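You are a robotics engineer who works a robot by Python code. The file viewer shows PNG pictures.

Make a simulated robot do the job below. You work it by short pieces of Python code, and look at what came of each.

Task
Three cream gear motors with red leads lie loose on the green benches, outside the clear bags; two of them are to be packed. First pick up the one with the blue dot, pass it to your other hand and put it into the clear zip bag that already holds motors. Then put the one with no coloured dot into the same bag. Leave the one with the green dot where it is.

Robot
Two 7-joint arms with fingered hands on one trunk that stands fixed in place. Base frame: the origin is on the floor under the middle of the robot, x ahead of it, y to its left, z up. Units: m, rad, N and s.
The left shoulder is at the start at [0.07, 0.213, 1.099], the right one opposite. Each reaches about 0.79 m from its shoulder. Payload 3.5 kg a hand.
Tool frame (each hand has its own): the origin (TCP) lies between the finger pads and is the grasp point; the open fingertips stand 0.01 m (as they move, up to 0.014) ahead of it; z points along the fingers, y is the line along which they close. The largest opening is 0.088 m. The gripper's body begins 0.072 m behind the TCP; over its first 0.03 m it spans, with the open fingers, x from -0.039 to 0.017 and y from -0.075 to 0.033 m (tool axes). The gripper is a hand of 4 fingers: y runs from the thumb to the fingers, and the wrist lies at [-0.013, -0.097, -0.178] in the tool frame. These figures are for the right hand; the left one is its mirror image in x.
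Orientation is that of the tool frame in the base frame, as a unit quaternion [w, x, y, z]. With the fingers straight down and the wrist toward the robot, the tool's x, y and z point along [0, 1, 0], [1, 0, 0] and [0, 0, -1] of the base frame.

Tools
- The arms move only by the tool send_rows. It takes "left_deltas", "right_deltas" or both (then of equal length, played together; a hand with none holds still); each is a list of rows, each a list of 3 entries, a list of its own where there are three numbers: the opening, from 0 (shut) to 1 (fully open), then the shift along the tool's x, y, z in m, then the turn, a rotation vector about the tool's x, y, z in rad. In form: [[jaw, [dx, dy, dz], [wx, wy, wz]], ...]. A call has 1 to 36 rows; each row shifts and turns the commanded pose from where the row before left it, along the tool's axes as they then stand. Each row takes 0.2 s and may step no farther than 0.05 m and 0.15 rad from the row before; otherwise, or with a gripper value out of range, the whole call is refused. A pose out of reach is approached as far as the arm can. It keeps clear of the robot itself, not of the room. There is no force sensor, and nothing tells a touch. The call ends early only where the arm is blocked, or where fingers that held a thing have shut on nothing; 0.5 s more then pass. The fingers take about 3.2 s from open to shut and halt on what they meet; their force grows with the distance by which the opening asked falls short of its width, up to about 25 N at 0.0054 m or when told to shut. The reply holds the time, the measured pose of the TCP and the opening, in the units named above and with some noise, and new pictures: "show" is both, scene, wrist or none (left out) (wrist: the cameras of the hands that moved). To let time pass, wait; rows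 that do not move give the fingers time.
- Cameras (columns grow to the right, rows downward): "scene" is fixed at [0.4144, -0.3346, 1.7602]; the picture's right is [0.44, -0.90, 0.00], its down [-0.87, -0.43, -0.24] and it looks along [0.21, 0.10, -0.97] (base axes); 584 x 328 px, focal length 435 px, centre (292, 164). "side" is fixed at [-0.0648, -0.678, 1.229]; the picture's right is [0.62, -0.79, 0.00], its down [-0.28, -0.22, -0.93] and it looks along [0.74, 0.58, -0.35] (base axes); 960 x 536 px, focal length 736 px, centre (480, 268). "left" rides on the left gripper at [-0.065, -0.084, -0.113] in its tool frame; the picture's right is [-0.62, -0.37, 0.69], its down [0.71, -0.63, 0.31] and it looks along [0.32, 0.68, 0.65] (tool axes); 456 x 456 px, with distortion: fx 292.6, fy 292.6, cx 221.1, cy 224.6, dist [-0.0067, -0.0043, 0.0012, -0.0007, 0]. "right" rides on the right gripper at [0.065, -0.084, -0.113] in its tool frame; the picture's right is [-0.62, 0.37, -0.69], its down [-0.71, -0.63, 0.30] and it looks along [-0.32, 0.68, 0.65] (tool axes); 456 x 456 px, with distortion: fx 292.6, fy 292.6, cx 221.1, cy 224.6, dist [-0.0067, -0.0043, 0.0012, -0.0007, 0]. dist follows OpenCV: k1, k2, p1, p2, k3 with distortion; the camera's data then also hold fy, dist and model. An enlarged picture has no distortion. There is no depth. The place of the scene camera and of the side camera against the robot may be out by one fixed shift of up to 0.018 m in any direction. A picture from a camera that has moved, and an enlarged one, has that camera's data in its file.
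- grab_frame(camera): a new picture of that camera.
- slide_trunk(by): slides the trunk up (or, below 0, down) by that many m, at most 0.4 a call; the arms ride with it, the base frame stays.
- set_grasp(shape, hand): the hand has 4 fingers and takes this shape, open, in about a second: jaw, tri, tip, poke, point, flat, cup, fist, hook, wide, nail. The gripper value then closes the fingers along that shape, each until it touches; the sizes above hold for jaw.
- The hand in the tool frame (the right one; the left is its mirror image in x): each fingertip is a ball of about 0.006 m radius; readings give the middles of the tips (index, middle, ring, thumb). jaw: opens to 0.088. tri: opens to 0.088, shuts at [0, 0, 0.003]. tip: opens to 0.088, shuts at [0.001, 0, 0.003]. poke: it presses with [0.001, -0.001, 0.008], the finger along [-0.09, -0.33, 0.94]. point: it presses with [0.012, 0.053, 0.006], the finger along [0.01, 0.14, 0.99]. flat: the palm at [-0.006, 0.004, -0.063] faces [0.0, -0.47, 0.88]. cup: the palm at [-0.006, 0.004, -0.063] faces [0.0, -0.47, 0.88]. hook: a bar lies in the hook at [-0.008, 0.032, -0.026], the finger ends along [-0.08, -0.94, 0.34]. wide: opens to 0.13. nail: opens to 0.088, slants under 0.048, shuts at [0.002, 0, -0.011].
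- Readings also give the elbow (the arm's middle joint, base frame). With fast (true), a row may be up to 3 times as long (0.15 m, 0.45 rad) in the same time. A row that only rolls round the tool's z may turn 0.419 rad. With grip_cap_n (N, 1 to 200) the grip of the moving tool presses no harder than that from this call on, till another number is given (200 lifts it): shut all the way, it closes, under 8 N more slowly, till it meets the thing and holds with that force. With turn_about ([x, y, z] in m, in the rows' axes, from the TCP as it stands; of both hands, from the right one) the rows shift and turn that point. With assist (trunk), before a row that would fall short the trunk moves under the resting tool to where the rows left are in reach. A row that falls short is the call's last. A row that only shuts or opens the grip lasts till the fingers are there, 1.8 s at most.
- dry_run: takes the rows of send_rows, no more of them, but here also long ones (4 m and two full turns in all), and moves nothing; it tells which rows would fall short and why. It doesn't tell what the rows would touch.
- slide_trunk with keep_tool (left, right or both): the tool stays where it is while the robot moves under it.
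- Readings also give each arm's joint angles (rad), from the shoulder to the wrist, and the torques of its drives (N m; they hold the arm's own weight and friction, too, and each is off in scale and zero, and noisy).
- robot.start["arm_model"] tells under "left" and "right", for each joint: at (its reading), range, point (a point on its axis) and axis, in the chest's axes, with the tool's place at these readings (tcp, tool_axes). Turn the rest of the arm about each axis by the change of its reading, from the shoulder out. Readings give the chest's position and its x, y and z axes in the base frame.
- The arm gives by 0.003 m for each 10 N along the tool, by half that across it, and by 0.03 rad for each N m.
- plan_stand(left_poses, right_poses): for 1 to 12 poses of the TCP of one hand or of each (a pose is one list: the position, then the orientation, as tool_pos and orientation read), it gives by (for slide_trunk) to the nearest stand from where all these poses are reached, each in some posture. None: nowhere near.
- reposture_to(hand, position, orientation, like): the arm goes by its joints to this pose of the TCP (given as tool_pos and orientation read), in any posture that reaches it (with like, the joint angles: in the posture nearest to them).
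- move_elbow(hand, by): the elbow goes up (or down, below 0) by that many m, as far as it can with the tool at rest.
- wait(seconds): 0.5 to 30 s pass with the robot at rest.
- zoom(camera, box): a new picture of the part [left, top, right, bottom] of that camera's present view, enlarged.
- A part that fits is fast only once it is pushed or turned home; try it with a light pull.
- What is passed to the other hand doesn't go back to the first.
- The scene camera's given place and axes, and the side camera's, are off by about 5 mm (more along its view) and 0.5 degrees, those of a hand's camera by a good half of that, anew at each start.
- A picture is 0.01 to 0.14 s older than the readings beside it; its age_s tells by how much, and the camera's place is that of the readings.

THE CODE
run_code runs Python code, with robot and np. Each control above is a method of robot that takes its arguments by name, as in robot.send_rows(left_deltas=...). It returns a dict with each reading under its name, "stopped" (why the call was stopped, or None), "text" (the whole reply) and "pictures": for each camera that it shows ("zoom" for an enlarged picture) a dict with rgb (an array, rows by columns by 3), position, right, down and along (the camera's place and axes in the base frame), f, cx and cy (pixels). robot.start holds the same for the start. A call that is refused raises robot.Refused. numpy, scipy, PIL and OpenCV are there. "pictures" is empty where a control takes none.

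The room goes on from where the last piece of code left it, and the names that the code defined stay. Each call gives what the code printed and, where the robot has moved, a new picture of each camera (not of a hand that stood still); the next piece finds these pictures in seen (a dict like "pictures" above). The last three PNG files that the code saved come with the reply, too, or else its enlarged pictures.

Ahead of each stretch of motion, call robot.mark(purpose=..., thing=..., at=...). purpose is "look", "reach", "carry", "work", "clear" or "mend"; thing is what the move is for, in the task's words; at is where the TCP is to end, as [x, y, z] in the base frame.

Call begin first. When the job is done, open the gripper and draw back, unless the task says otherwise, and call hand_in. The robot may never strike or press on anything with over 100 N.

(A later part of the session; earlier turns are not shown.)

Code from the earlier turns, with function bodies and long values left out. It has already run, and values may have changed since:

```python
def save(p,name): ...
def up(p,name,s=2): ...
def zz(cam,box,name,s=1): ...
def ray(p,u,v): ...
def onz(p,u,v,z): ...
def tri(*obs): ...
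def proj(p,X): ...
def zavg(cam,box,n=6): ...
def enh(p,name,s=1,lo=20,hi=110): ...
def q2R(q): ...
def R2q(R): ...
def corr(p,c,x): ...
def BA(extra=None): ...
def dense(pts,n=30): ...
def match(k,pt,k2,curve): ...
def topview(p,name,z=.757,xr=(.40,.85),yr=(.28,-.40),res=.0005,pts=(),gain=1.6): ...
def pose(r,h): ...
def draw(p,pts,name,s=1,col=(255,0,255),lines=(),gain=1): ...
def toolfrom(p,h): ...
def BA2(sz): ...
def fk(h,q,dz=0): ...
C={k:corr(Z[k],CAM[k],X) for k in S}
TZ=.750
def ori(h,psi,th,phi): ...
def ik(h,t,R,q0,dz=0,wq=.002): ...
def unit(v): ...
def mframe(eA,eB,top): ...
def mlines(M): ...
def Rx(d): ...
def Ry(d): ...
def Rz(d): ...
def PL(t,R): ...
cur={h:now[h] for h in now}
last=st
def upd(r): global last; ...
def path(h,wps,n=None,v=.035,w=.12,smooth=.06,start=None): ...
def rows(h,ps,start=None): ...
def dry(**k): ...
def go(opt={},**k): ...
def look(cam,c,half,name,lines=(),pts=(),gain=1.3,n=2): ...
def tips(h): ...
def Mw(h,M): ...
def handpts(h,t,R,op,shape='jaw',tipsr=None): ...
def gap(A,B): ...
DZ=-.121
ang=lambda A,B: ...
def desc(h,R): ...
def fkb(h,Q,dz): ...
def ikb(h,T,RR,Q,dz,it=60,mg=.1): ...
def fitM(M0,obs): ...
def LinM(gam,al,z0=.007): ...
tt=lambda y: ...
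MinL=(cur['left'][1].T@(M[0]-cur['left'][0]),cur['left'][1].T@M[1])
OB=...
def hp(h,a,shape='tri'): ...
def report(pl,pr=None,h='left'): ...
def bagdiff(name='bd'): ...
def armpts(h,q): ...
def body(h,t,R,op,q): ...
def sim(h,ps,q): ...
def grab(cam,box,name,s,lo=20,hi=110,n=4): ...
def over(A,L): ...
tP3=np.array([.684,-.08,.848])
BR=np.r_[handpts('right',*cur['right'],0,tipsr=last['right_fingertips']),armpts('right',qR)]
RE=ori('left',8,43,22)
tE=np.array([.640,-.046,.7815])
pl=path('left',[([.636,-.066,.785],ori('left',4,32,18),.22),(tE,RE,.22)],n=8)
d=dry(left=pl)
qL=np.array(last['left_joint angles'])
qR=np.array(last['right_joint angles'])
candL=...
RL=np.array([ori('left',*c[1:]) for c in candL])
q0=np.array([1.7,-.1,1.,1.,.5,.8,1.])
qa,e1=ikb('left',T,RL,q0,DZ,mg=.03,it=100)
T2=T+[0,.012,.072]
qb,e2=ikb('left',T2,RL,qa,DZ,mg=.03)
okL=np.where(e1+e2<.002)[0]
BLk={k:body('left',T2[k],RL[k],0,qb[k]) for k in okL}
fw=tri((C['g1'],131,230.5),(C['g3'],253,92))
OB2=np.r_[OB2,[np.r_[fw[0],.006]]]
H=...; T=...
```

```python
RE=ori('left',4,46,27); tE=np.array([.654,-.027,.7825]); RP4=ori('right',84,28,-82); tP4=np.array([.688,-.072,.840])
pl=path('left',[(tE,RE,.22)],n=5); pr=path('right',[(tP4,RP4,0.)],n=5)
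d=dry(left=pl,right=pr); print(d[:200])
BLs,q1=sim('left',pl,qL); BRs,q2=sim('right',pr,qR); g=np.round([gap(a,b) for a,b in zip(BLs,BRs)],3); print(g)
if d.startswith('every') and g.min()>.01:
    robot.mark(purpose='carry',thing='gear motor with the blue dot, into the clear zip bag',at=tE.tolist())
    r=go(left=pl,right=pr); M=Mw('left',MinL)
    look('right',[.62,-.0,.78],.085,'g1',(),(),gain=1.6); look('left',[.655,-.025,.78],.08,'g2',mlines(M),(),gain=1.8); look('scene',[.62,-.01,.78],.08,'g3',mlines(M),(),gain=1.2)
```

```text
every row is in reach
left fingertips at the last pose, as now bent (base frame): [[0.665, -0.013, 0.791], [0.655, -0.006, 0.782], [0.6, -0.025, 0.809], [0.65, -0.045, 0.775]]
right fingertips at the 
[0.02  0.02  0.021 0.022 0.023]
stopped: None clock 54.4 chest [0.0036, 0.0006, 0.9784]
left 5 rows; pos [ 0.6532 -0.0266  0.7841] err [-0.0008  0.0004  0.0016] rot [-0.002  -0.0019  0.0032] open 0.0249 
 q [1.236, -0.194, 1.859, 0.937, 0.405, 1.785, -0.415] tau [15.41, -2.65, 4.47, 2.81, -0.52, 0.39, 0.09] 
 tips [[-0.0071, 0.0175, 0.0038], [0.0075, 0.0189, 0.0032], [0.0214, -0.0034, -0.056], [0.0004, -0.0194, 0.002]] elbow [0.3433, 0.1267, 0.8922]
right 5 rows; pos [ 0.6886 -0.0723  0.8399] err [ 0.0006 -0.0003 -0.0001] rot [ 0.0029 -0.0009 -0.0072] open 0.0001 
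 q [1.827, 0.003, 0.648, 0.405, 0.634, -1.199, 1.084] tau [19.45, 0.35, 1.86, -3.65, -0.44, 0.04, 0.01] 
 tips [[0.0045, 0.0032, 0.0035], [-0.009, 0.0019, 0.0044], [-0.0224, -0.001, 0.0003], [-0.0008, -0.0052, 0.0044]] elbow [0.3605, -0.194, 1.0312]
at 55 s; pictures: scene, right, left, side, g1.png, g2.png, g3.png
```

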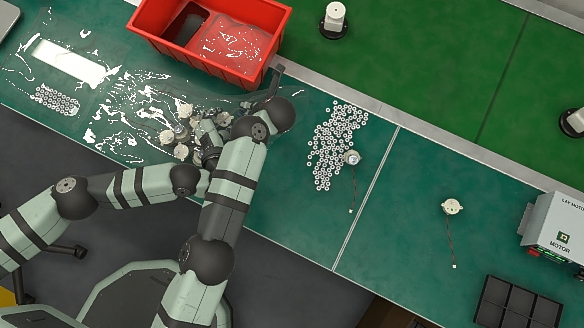

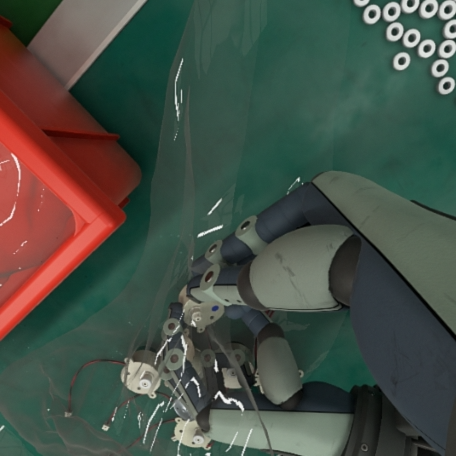

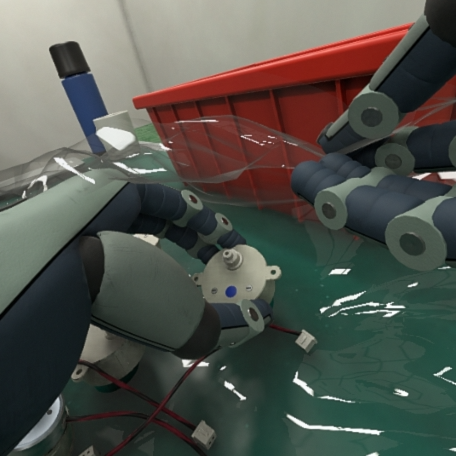

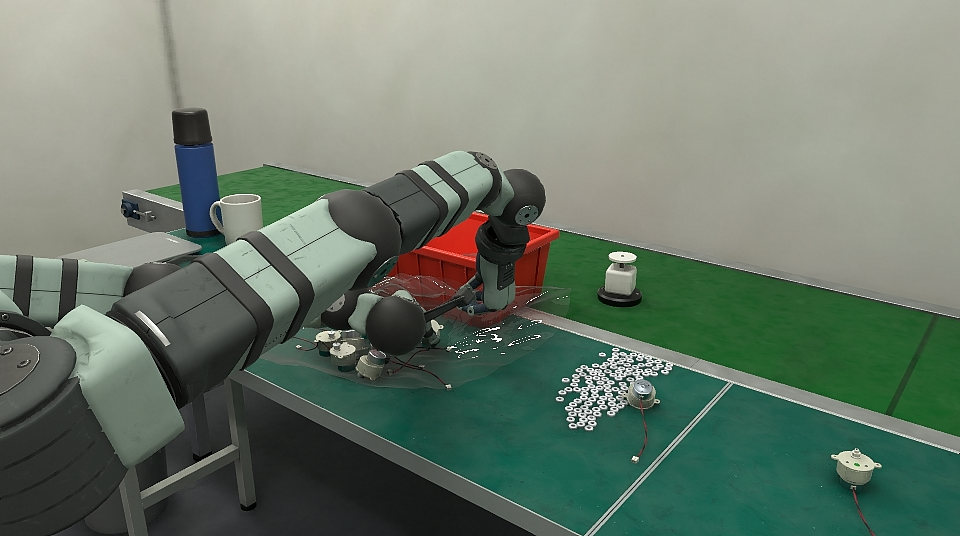

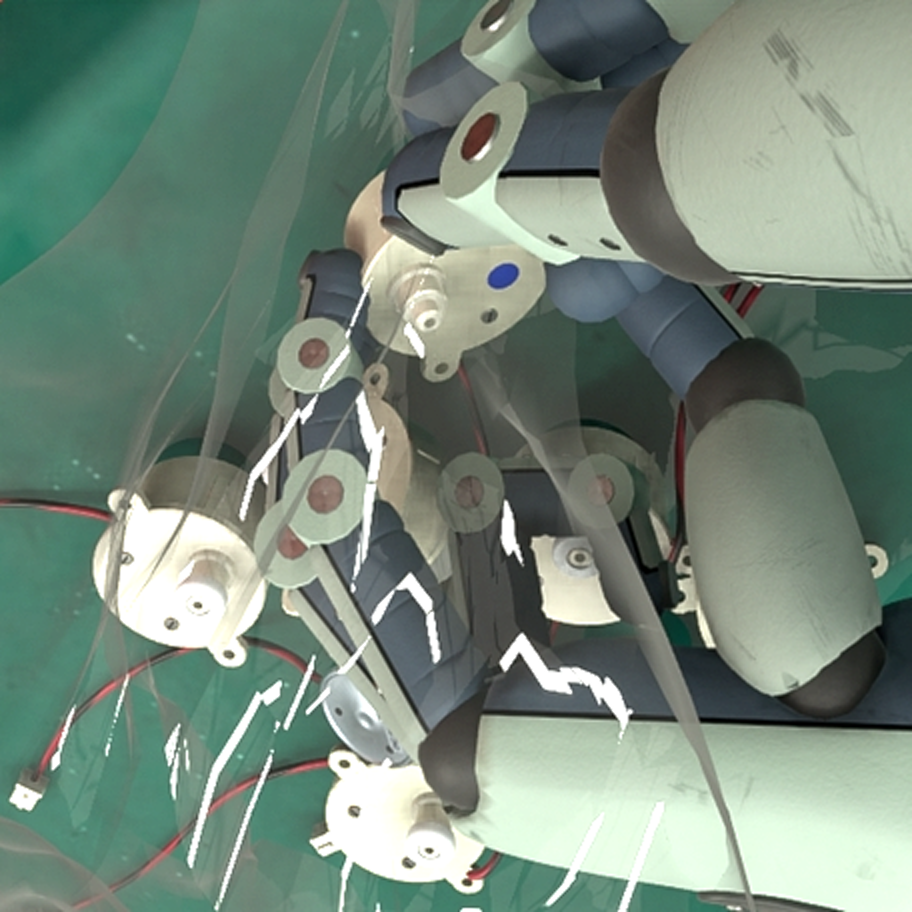

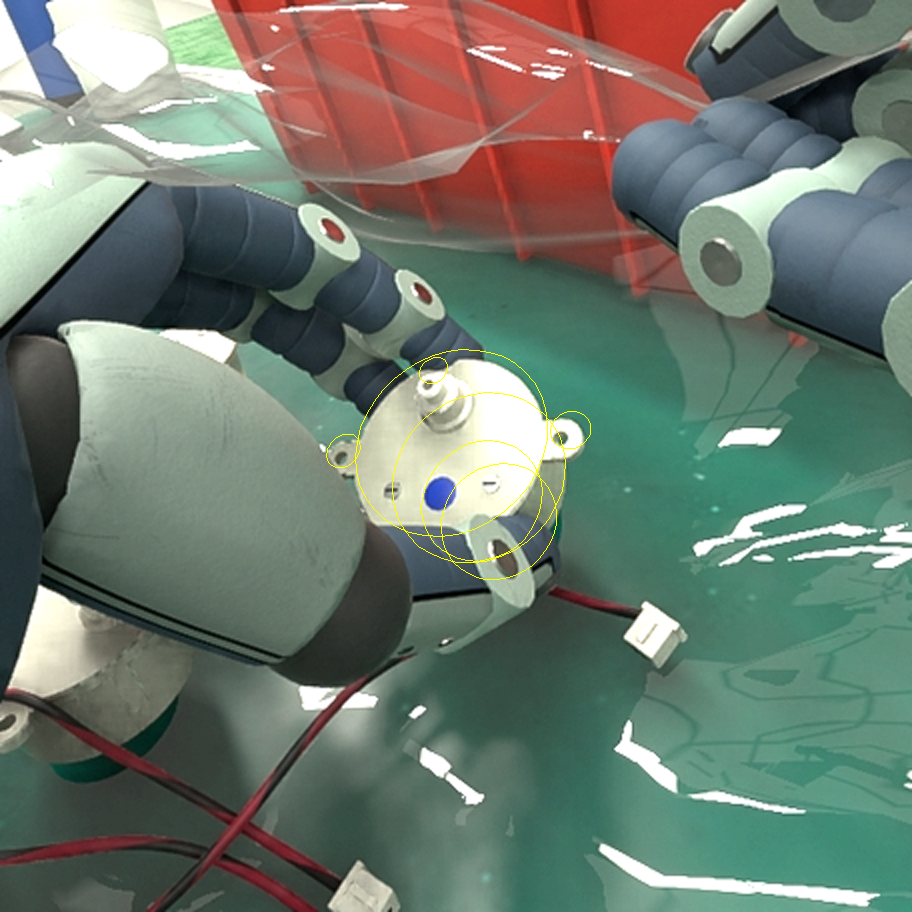

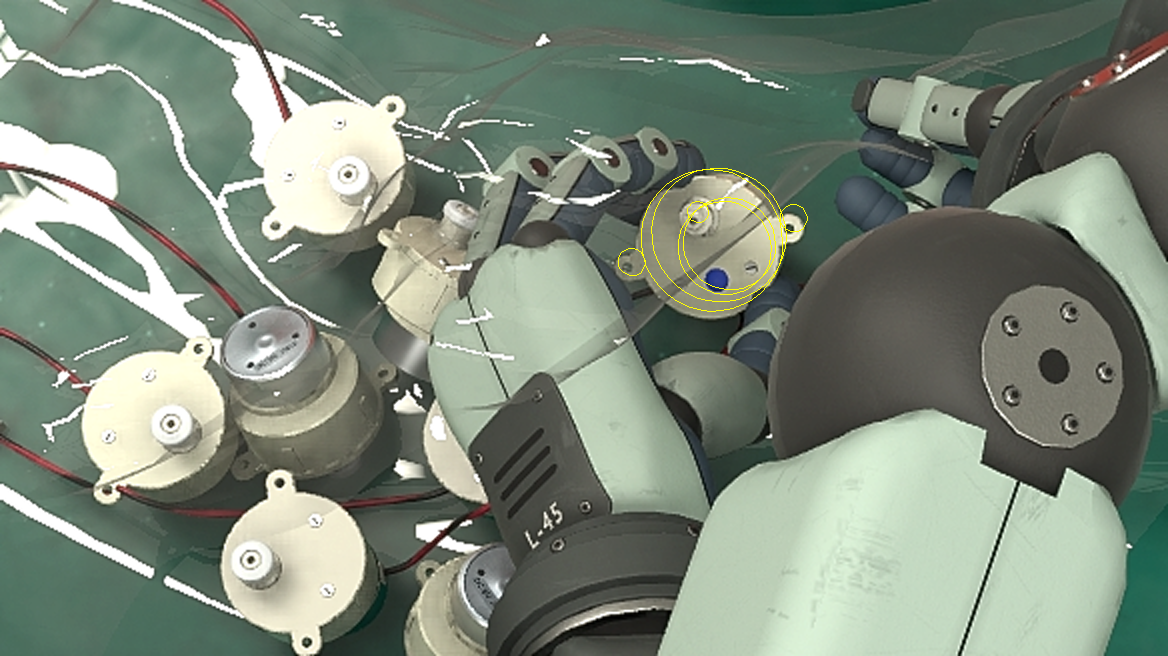

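```python
t,R=cur['left']; t1=t+[0,0,-.004]
robot.mark(purpose='clear',thing='gear motor with the blue dot, let go in the bag',at=t1.tolist())
r=go(left=[(t+[0,0,-.002],R,.22),(t1,R,.22),(t1,R,.36),(t1,R,.5)])
look('right',[.63,-.01,.78],.085,'g1',(),(),gain=1.6); look('left',[.655,-.025,.78],.08,'g2',(),(),gain=1.6); look('scene',[.62,-.01,.78],.08,'g3',(),(),gain=1.2)
```

```text
stopped: None clock 56.8 chest [0.0036, 0.0007, 0.9784]
left 4 rows; pos [ 0.6542 -0.0274  0.7785] err [ 0.001  -0.0008 -0.0016] rot [0.0007 0.0036 0.0004] open 0.0425 
 q [1.234, -0.197, 1.848, 0.923, 0.4, 1.777, -0.41] tau [15.83, -2.98, 4.2, 2.48, -0.54, 0.3, 0.04] 
 tips [[-0.0082, 0.028, 0.0032], [0.0074, 0.028, 0.0029], [0.0213, -0.0053, -0.0466], [-0.0004, -0.0274, 0.0022]] elbow [0.3398, 0.128, 0.8908]
at 58 s; pictures: scene, left, side, g1.png, g2.png, g3.png
```

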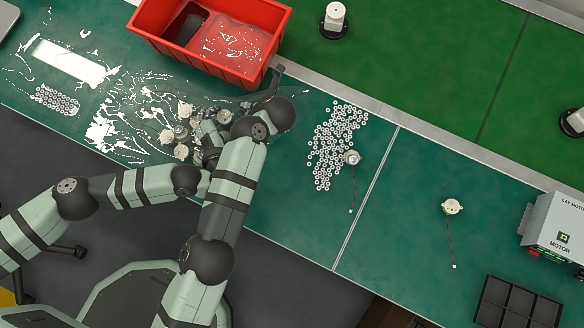

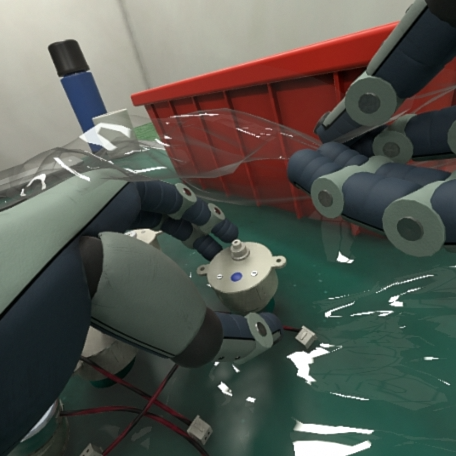

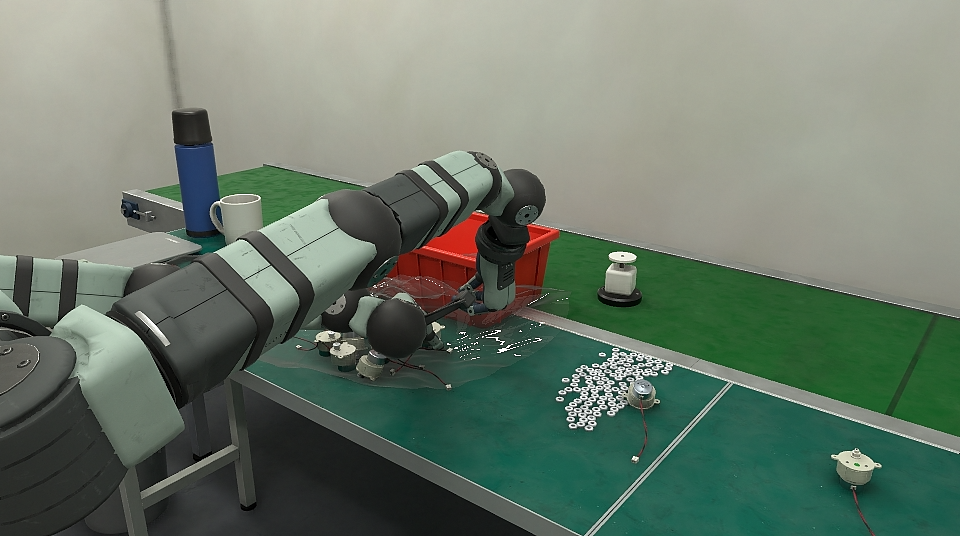

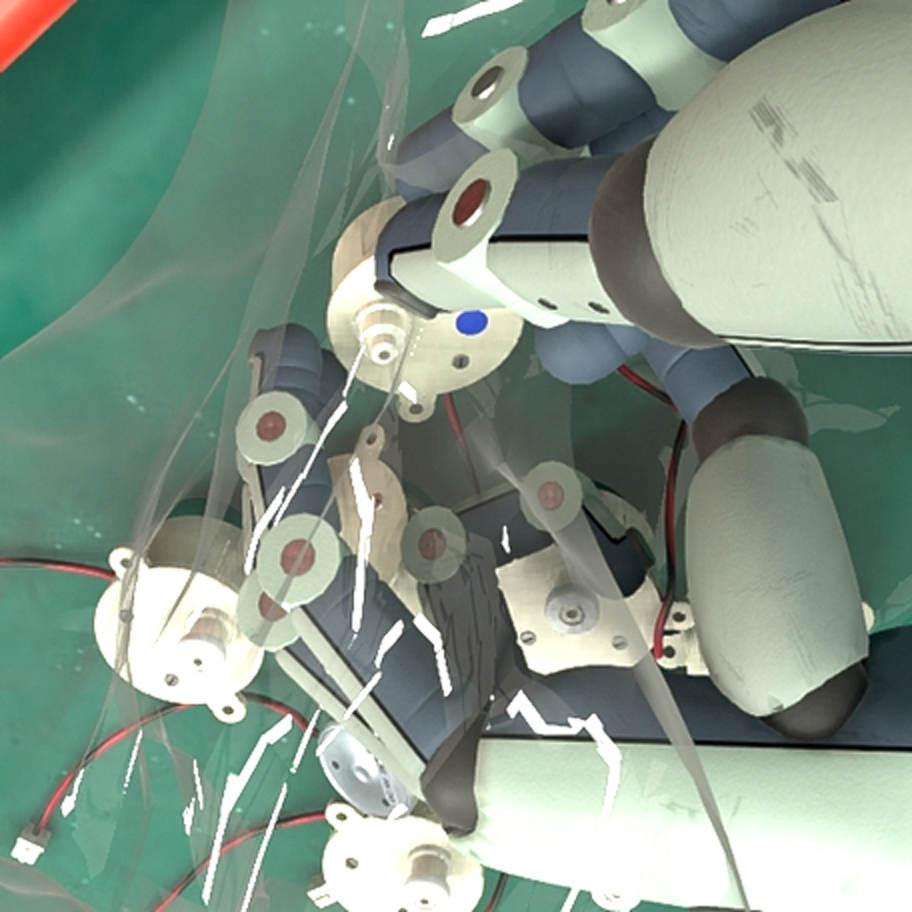

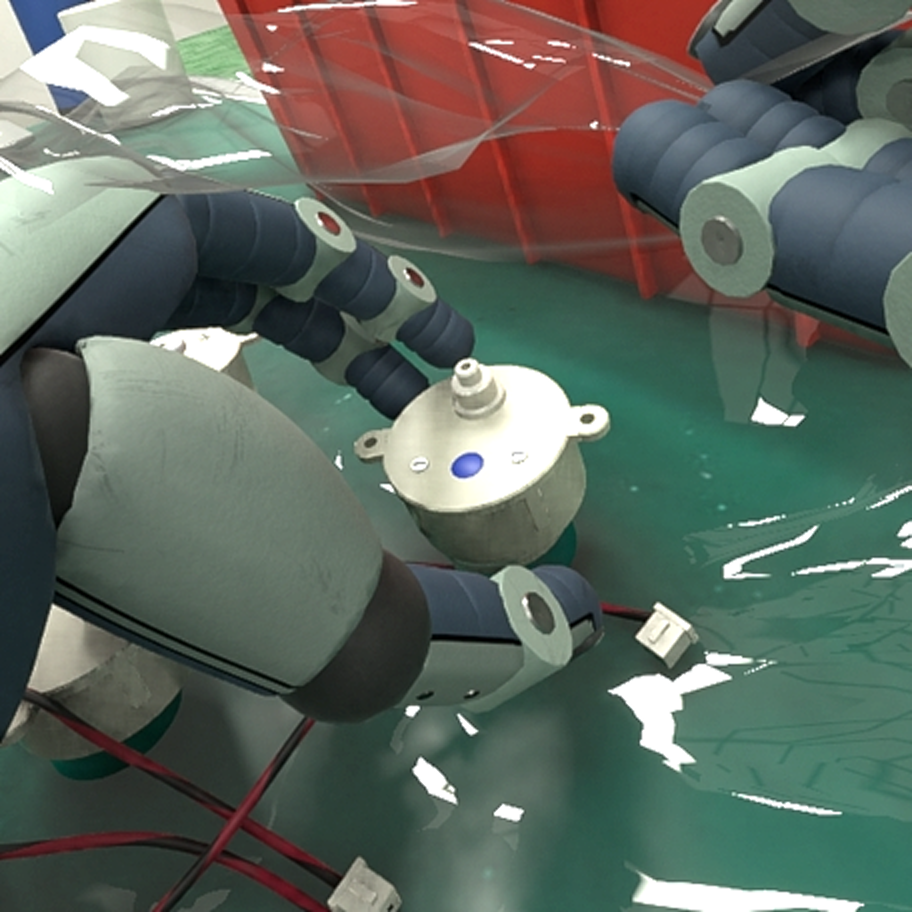

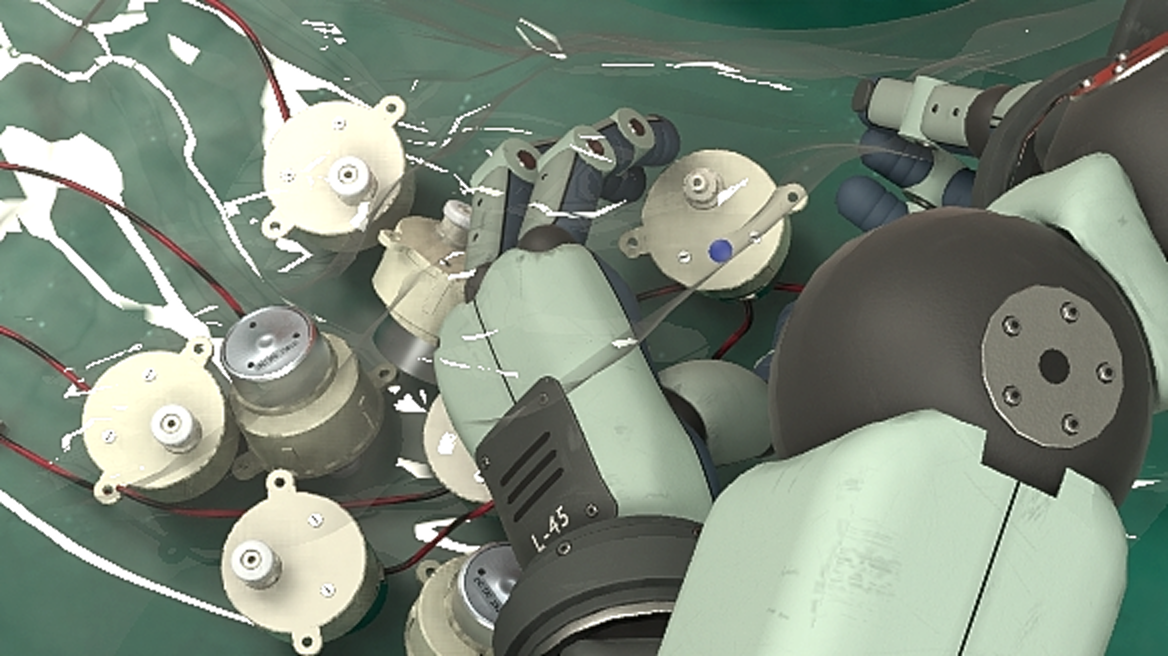

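```python
bl=tri((C['g1'],384/2,354/2),(C['g2'],467/2,367/2),(C['g3'],698/2,184/2)); print('shaft',bl)
e1_=tri((C['g1'],417/2,409/2),(C['g2'],372/2,442/2),(C['g3'],631/2,243/2))[0]; e2_=tri((C['g2'],587/2,418/2),(C['g3'],794/2,197/2))[0]; BLUE=(e1_+e2_)/2; print(BLUE,e1_,e2_)
OB3=np.r_[OB2,[[BLUE[0],BLUE[1],.771,.019]]]
qL=np.array(last['left_joint angles']); qR=np.array(last['right_joint angles'])
RQ=ori('left',-3,6,10); tQ=np.array([.612,-.04,.84]); t,R=cur['left']
pl=path('left',[(t+[-.016,-.003,.024],ori('left',3,38,24),.5),(tQ,RQ,.4)],n=10)
BLs,q1=sim('left',pl,qL); BR=np.r_[handpts('right',*cur['right'],0,tipsr=last['right_fingertips']),armpts('right',qR)]
print(np.round([gap(a,BR) for a in BLs],3),np.round([gap(a,OB3) for a in BLs],3),np.round([(a[:,2]-a[:,3]).min()-TZ for a in BLs],3),q1,sep='\n')
print(dry(left=pl))
for o in [(90,30,10),(100,30,10),(100,30,25),(110,30,10),(100,40,10),(100,40,25),(90,40,25)]:
    T=np.array([.636,-.058,.767]); R=ori('right',*o); q,e=ikb('right',T[None],R[None],np.array([1.6,.5,.9,.9,-.4,-.6,-.4]),DZ,mg=.05); A=body('right',T,R,.04,q[0]); print(o,e.round(3),q.round(1),round(gap(A,BLs[-1]),3),round(gap(A,OB3),3),round((A[:,2]-A[:,3]).min()-TZ,3))
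```

```text
shaft (array([ 0.662 , -0.0223,  0.7948]), [0.0013, 0.0012, 0.0017])
[ 0.6587 -0.0258  0.7839] [ 0.6447 -0.0114  0.7832] [ 0.6727 -0.0401  0.7846]
[0.03  0.04  0.042 0.04  0.038 0.037 0.037 0.038 0.04  0.042]
[0.003 0.005 0.007 0.009 0.011 0.013 0.016 0.019 0.02  0.02 ]
[0.018 0.03  0.039 0.045 0.047 0.049 0.048 0.044 0.038 0.035]
[ 1.357  -0.1223  1.3745  1.2343  0.1722  1.977   0.2233]
every row is in reach
left fingertips at the last pose, as now bent (base frame): [[0.617, -0.014, 0.853], [0.616, -0.011, 0.838], [0.562, -0.039, 0.823], [0.612, -0.067, 0.835]]
(90, 30, 10) [0.] [[ 1.6  0.6  0.9  1.3 -0.3 -0.2 -0.3]] 0.011 0.0 -0.001
(100, 30, 10) [0.] [[ 1.6  0.5  0.9  1.1 -0.4 -0.5 -0.3]] 0.028 -0.004 -0.001
(100, 30, 25) [0.] [[ 1.4  0.5  1.   0.9 -0.6 -0.6 -0.4]] 0.042 -0.005 -0.001
(110, 30, 10) [0.] [[ 1.5  0.4  1.   0.8 -0.4 -0.8 -0.3]] 0.042 -0.008 -0.001
(100, 40, 10) [0.] [[ 1.7  0.5  0.8  1.2 -0.3 -0.4 -0.4]] 0.018 -0.005 0.005
(100, 40, 25) [0.] [[ 1.6  0.5  0.8  1.1 -0.5 -0.5 -0.5]] 0.025 -0.007 -0.0
(90, 40, 25) [0.] [[ 1.7  0.6  0.8  1.3 -0.4 -0.2 -0.5]] 0.008 -0.004 -0.0
at 58 s; pictures: scene, side
```

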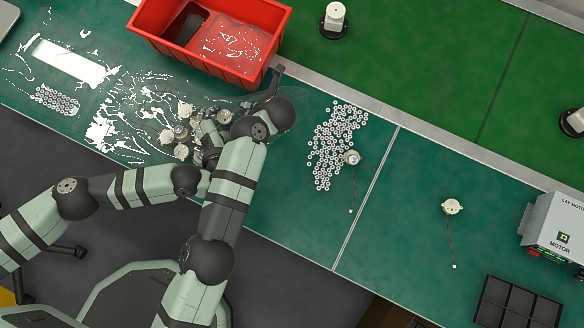

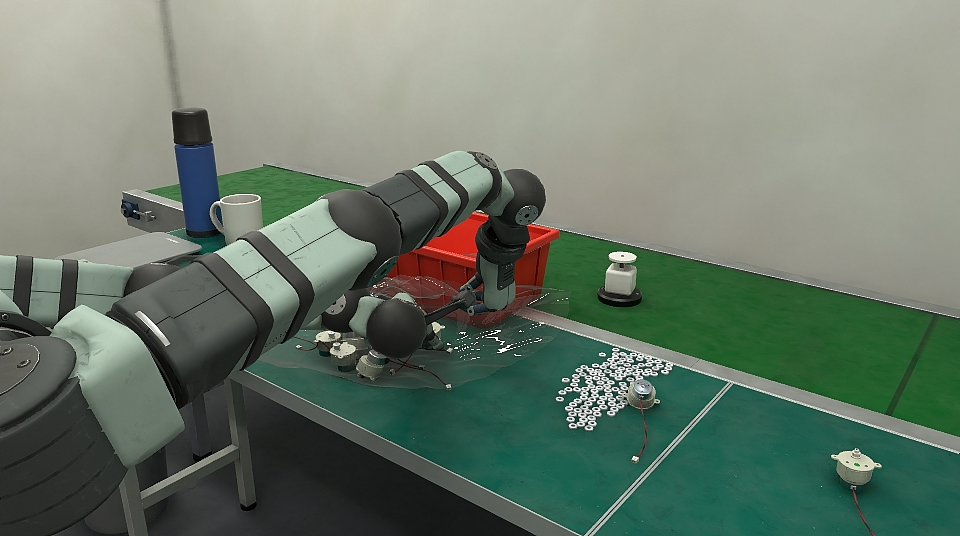

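```python
tQ=np.array([.615,-.045,.842]); RQ=ori('left',-5,6,10)
pl=path('left',[(t+[-.016,-.003,.026],ori('left',3,38,24),.5),(tQ,RQ,.4)],n=11)
RP5=ori('right',78,32,-80); tP5=np.array([.686,-.095,.836])
pr=path('right',[(tP5,RP5,0.)],n=11)
d=dry(left=pl,right=pr); print(d[:100])
BLs,q1=sim('left',pl,qL); BRs,q2=sim('right',pr,qR); g=np.round([gap(a,b) for a,b in zip(BLs,BRs)],3); print(g)
if d.startswith('every') and g.min()>.01:
    robot.mark(purpose='work',thing='upper film of the clear zip bag, held open on the left fingers',at=tQ.tolist())
    r=go(left=pl,right=pr)
    look('right',[.62,-.05,.82],.085,'g1',(),(),gain=1.6); look('left',[.63,-.06,.83],.09,'g2',(),(),gain=1.6); look('side',[.62,-.05,.81],.09,'g3',(),(),gain=1.6)
```

```text
every row is in reach
left fingertips at the last pose, as now bent (base frame): [[0.621, -0.019, 0
[0.029 0.037 0.036 0.036 0.036 0.037 0.039 0.042 0.045 0.049 0.051]
stopped: None clock 60.8 chest [0.0034, 0.0007, 0.9784]
left 11 rows; pos [ 0.6138 -0.044   0.8437] err [-0.0012  0.001   0.0017] rot [ 0.0026  0.0009 -0.0003] open 0.0357 
 q [1.375, -0.106, 1.365, 1.276, 0.164, 1.965, 0.216] tau [14.34, -1.74, 5.39, 0.19, -0.48, 0.25, 0.04] 
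 tips [[-0.0073, 0.022, 0.0042], [0.0069, 0.0227, 0.0026], [0.0213, -0.0053, -0.0466], [-0.0003, -0.0253, 0.0014]] elbow [0.3539, 0.154, 0.9149]
right 11 rows; pos [ 0.6844 -0.0943  0.8357] err [-0.0016  0.0007 -0.0003] rot [ 0.     -0.0023  0.0062] open 0.0001 
 q [1.895, 0.068, 0.738, 0.567, 0.813, -1.007, 0.998] tau [19.5, 0.62, 2.18, -3.49, -0.47, 0.06, 0.05] 
 tips [[0.0045, 0.0032, 0.0035], [-0.0092, 0.0003, 0.005], [-0.0224, -0.001, 0.0003], [-0.0008, -0.0052, 0.0044]] elbow [0.3565, -0.2129, 1.0528]
at 62 s; pictures: scene, right, left, side, g1.png, g2.png, g3.png
```

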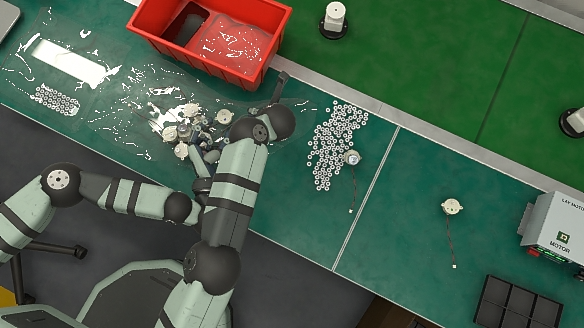

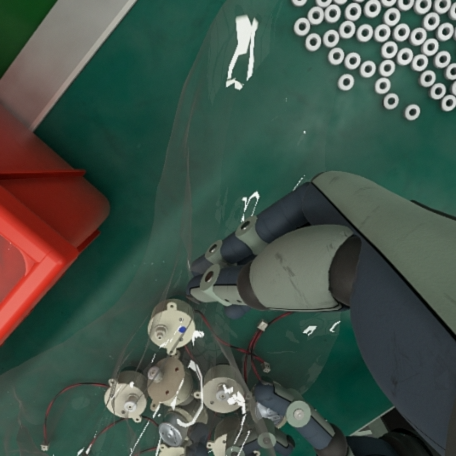

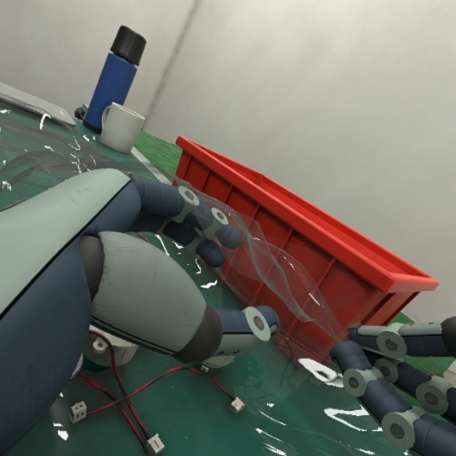

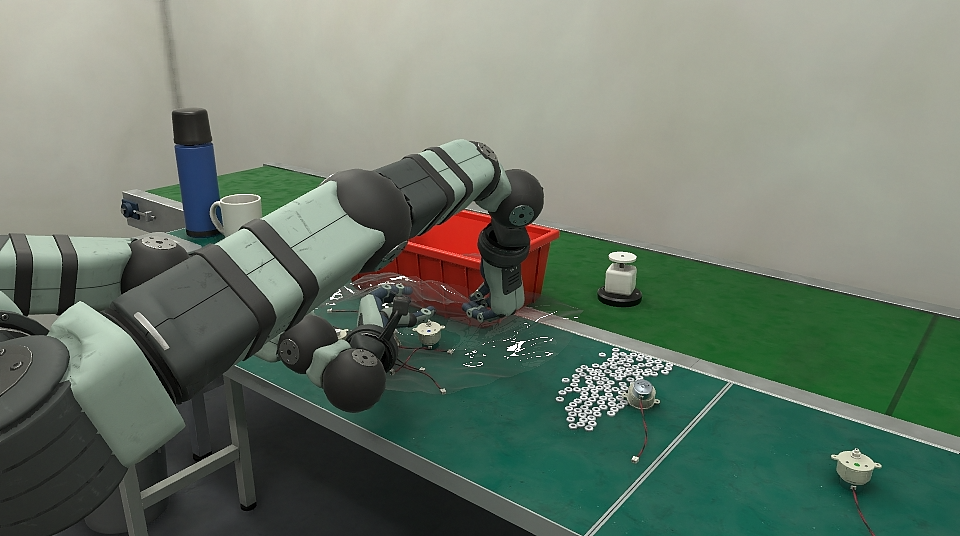

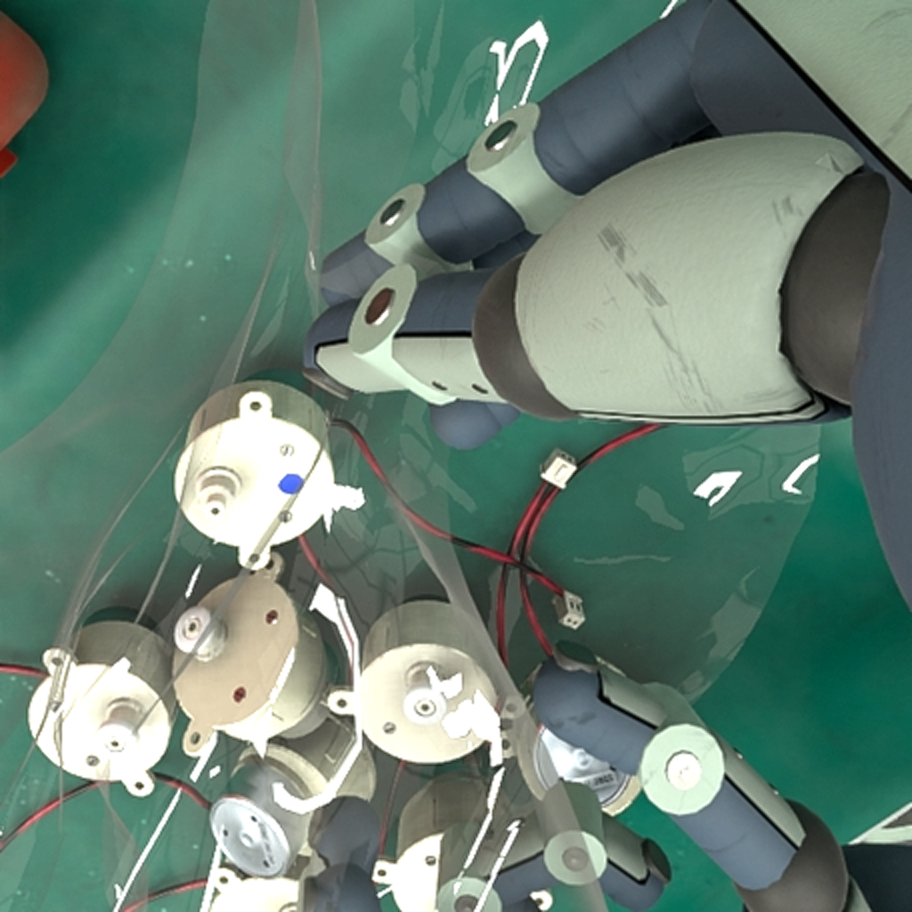

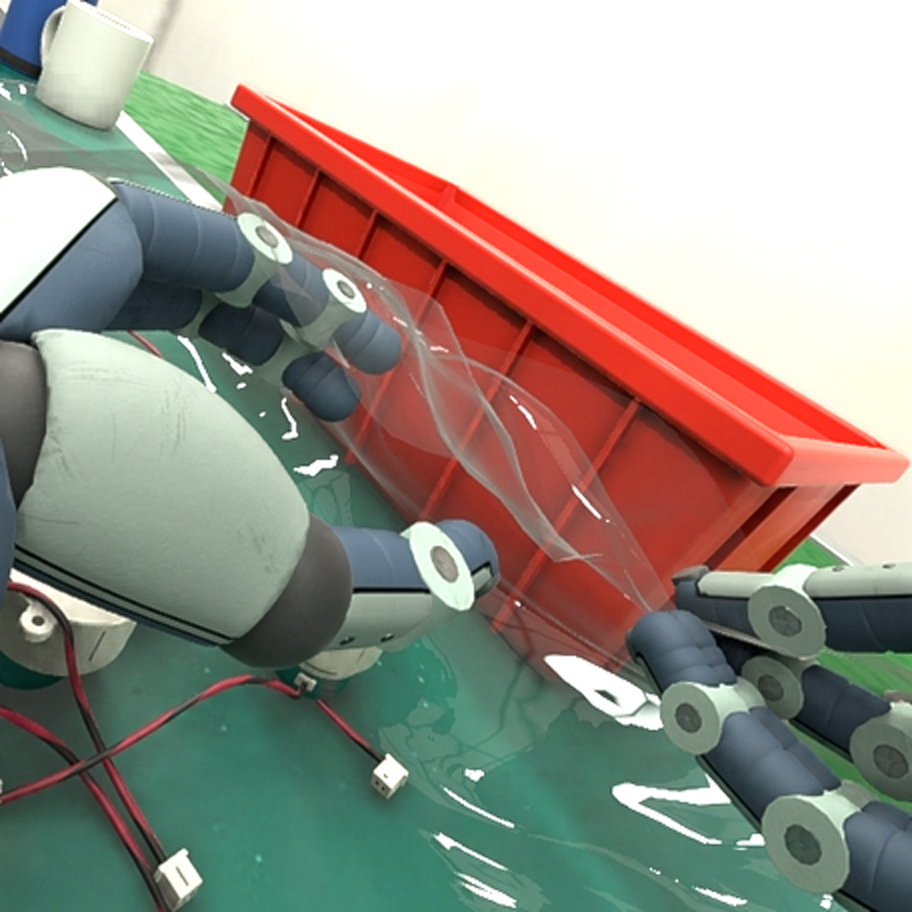

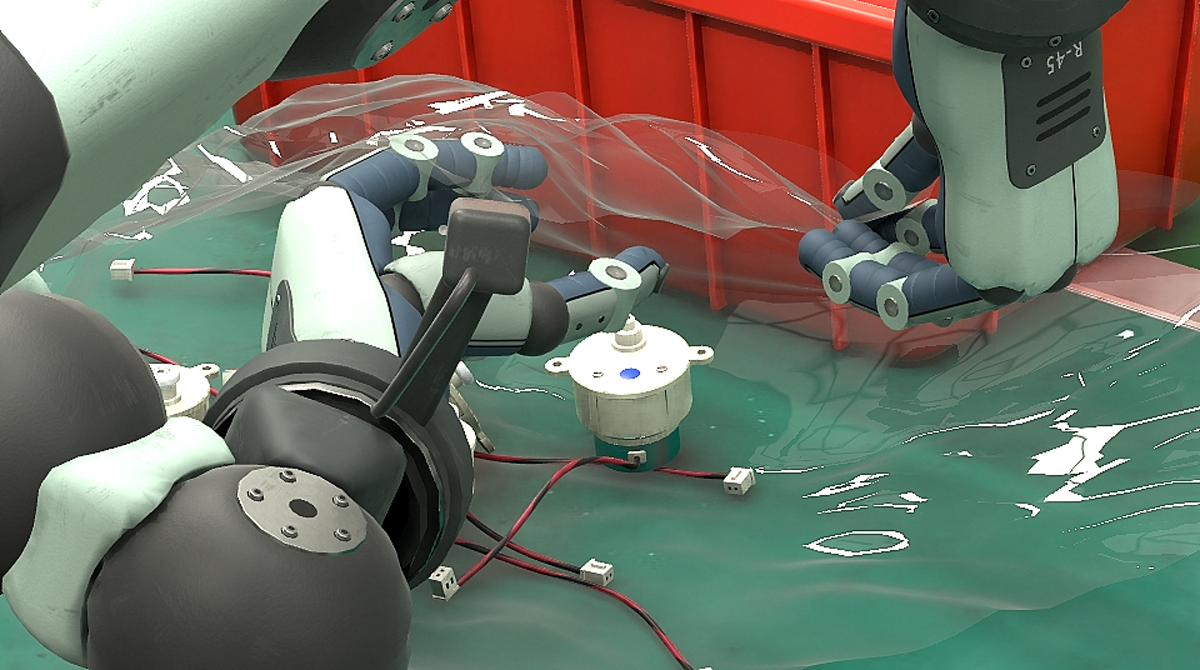

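```python
qL=np.array(last['left_joint angles']); qR=np.array(last['right_joint angles'])
tQ=np.array([.638,-.05,.840]); RQ=ori('left',-8,6,10)
a=(np.array([.688,-.104,.812]),RP5,0.); b=(a[0],RP5,.25); tb=a[0]+[-.012,-.055,.0]
pr=path('right',[a],n=5)+[b]+path('right',[(tb,RP5,.3)],n=5,start=b)
pl=path('left',[(tQ,RQ,.4)],n=5); pl+=pl[-1:]*6
d=dry(left=pl,right=pr); print(d[:100])
BLs,q1=sim('left',pl,qL); BRs,q2=sim('right',pr,qR); g=np.round([gap(a,b) for a,b in zip(BLs,BRs)],3); print(g)
if d.startswith('every') and g.min()>.01:
    robot.mark(purpose='clear',thing='upper lip of the clear zip bag, left on the left fingers',at=tb.tolist())
    r=go(left=pl,right=pr)
    grab('right',[0,130,300,430],'g1',2,20,120); look('left',[.65,-.08,.81],.1,'g2',(),(),gain=1.6); look('side',[.66,-.08,.80],.09,'g3',(),(),gain=1.6)
```

```text
every row is in reach
left fingertips at the last pose, as now bent (base frame): [[0.647, -0.03, 0.
[0.051 0.05  0.046 0.042 0.04  0.04  0.041 0.046 0.054 0.063 0.068]
stopped: None clock 65.6 chest [0.0034, 0.0004, 0.9784]
left 11 rows; pos [ 0.6377 -0.0498  0.8386] err [-0.0003  0.0002 -0.0014] rot [ 0.0001 -0.      0.0008] open 0.0353 
 q [1.389, -0.122, 1.335, 1.185, 0.157, 1.838, 0.23] tau [15.13, -1.96, 5.32, 0.24, -0.53, 0.33, 0.03] 
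 tips [[-0.0073, 0.022, 0.0042], [0.0069, 0.0227, 0.0026], [0.0213, -0.0053, -0.0466], [-0.0003, -0.0253, 0.0014]] elbow [0.3531, 0.1494, 0.9202]
right 11 rows; pos [ 0.6761 -0.1593  0.8141] err [ 0.0001 -0.0003  0.0021] rot [ 0.0009 -0.0011 -0.0045] open 0.0257 
 q [1.899, 0.246, 0.778, 0.709, 0.827, -0.915, 0.897] tau [18.46, -1.06, 2.69, -3.36, -0.62, -0.11, 0.09] 
 tips [[0.0053, 0.0194, 0.0035], [-0.0094, 0.0197, 0.0028], [-0.0247, 0.0191, 0.0009], [-0.0001, -0.0201, 0.0027]] elbow [0.3518, -0.2649, 1.0548]
at 66 s; pictures: scene, right, left, side, g1.png, g2.png, g3.png
```

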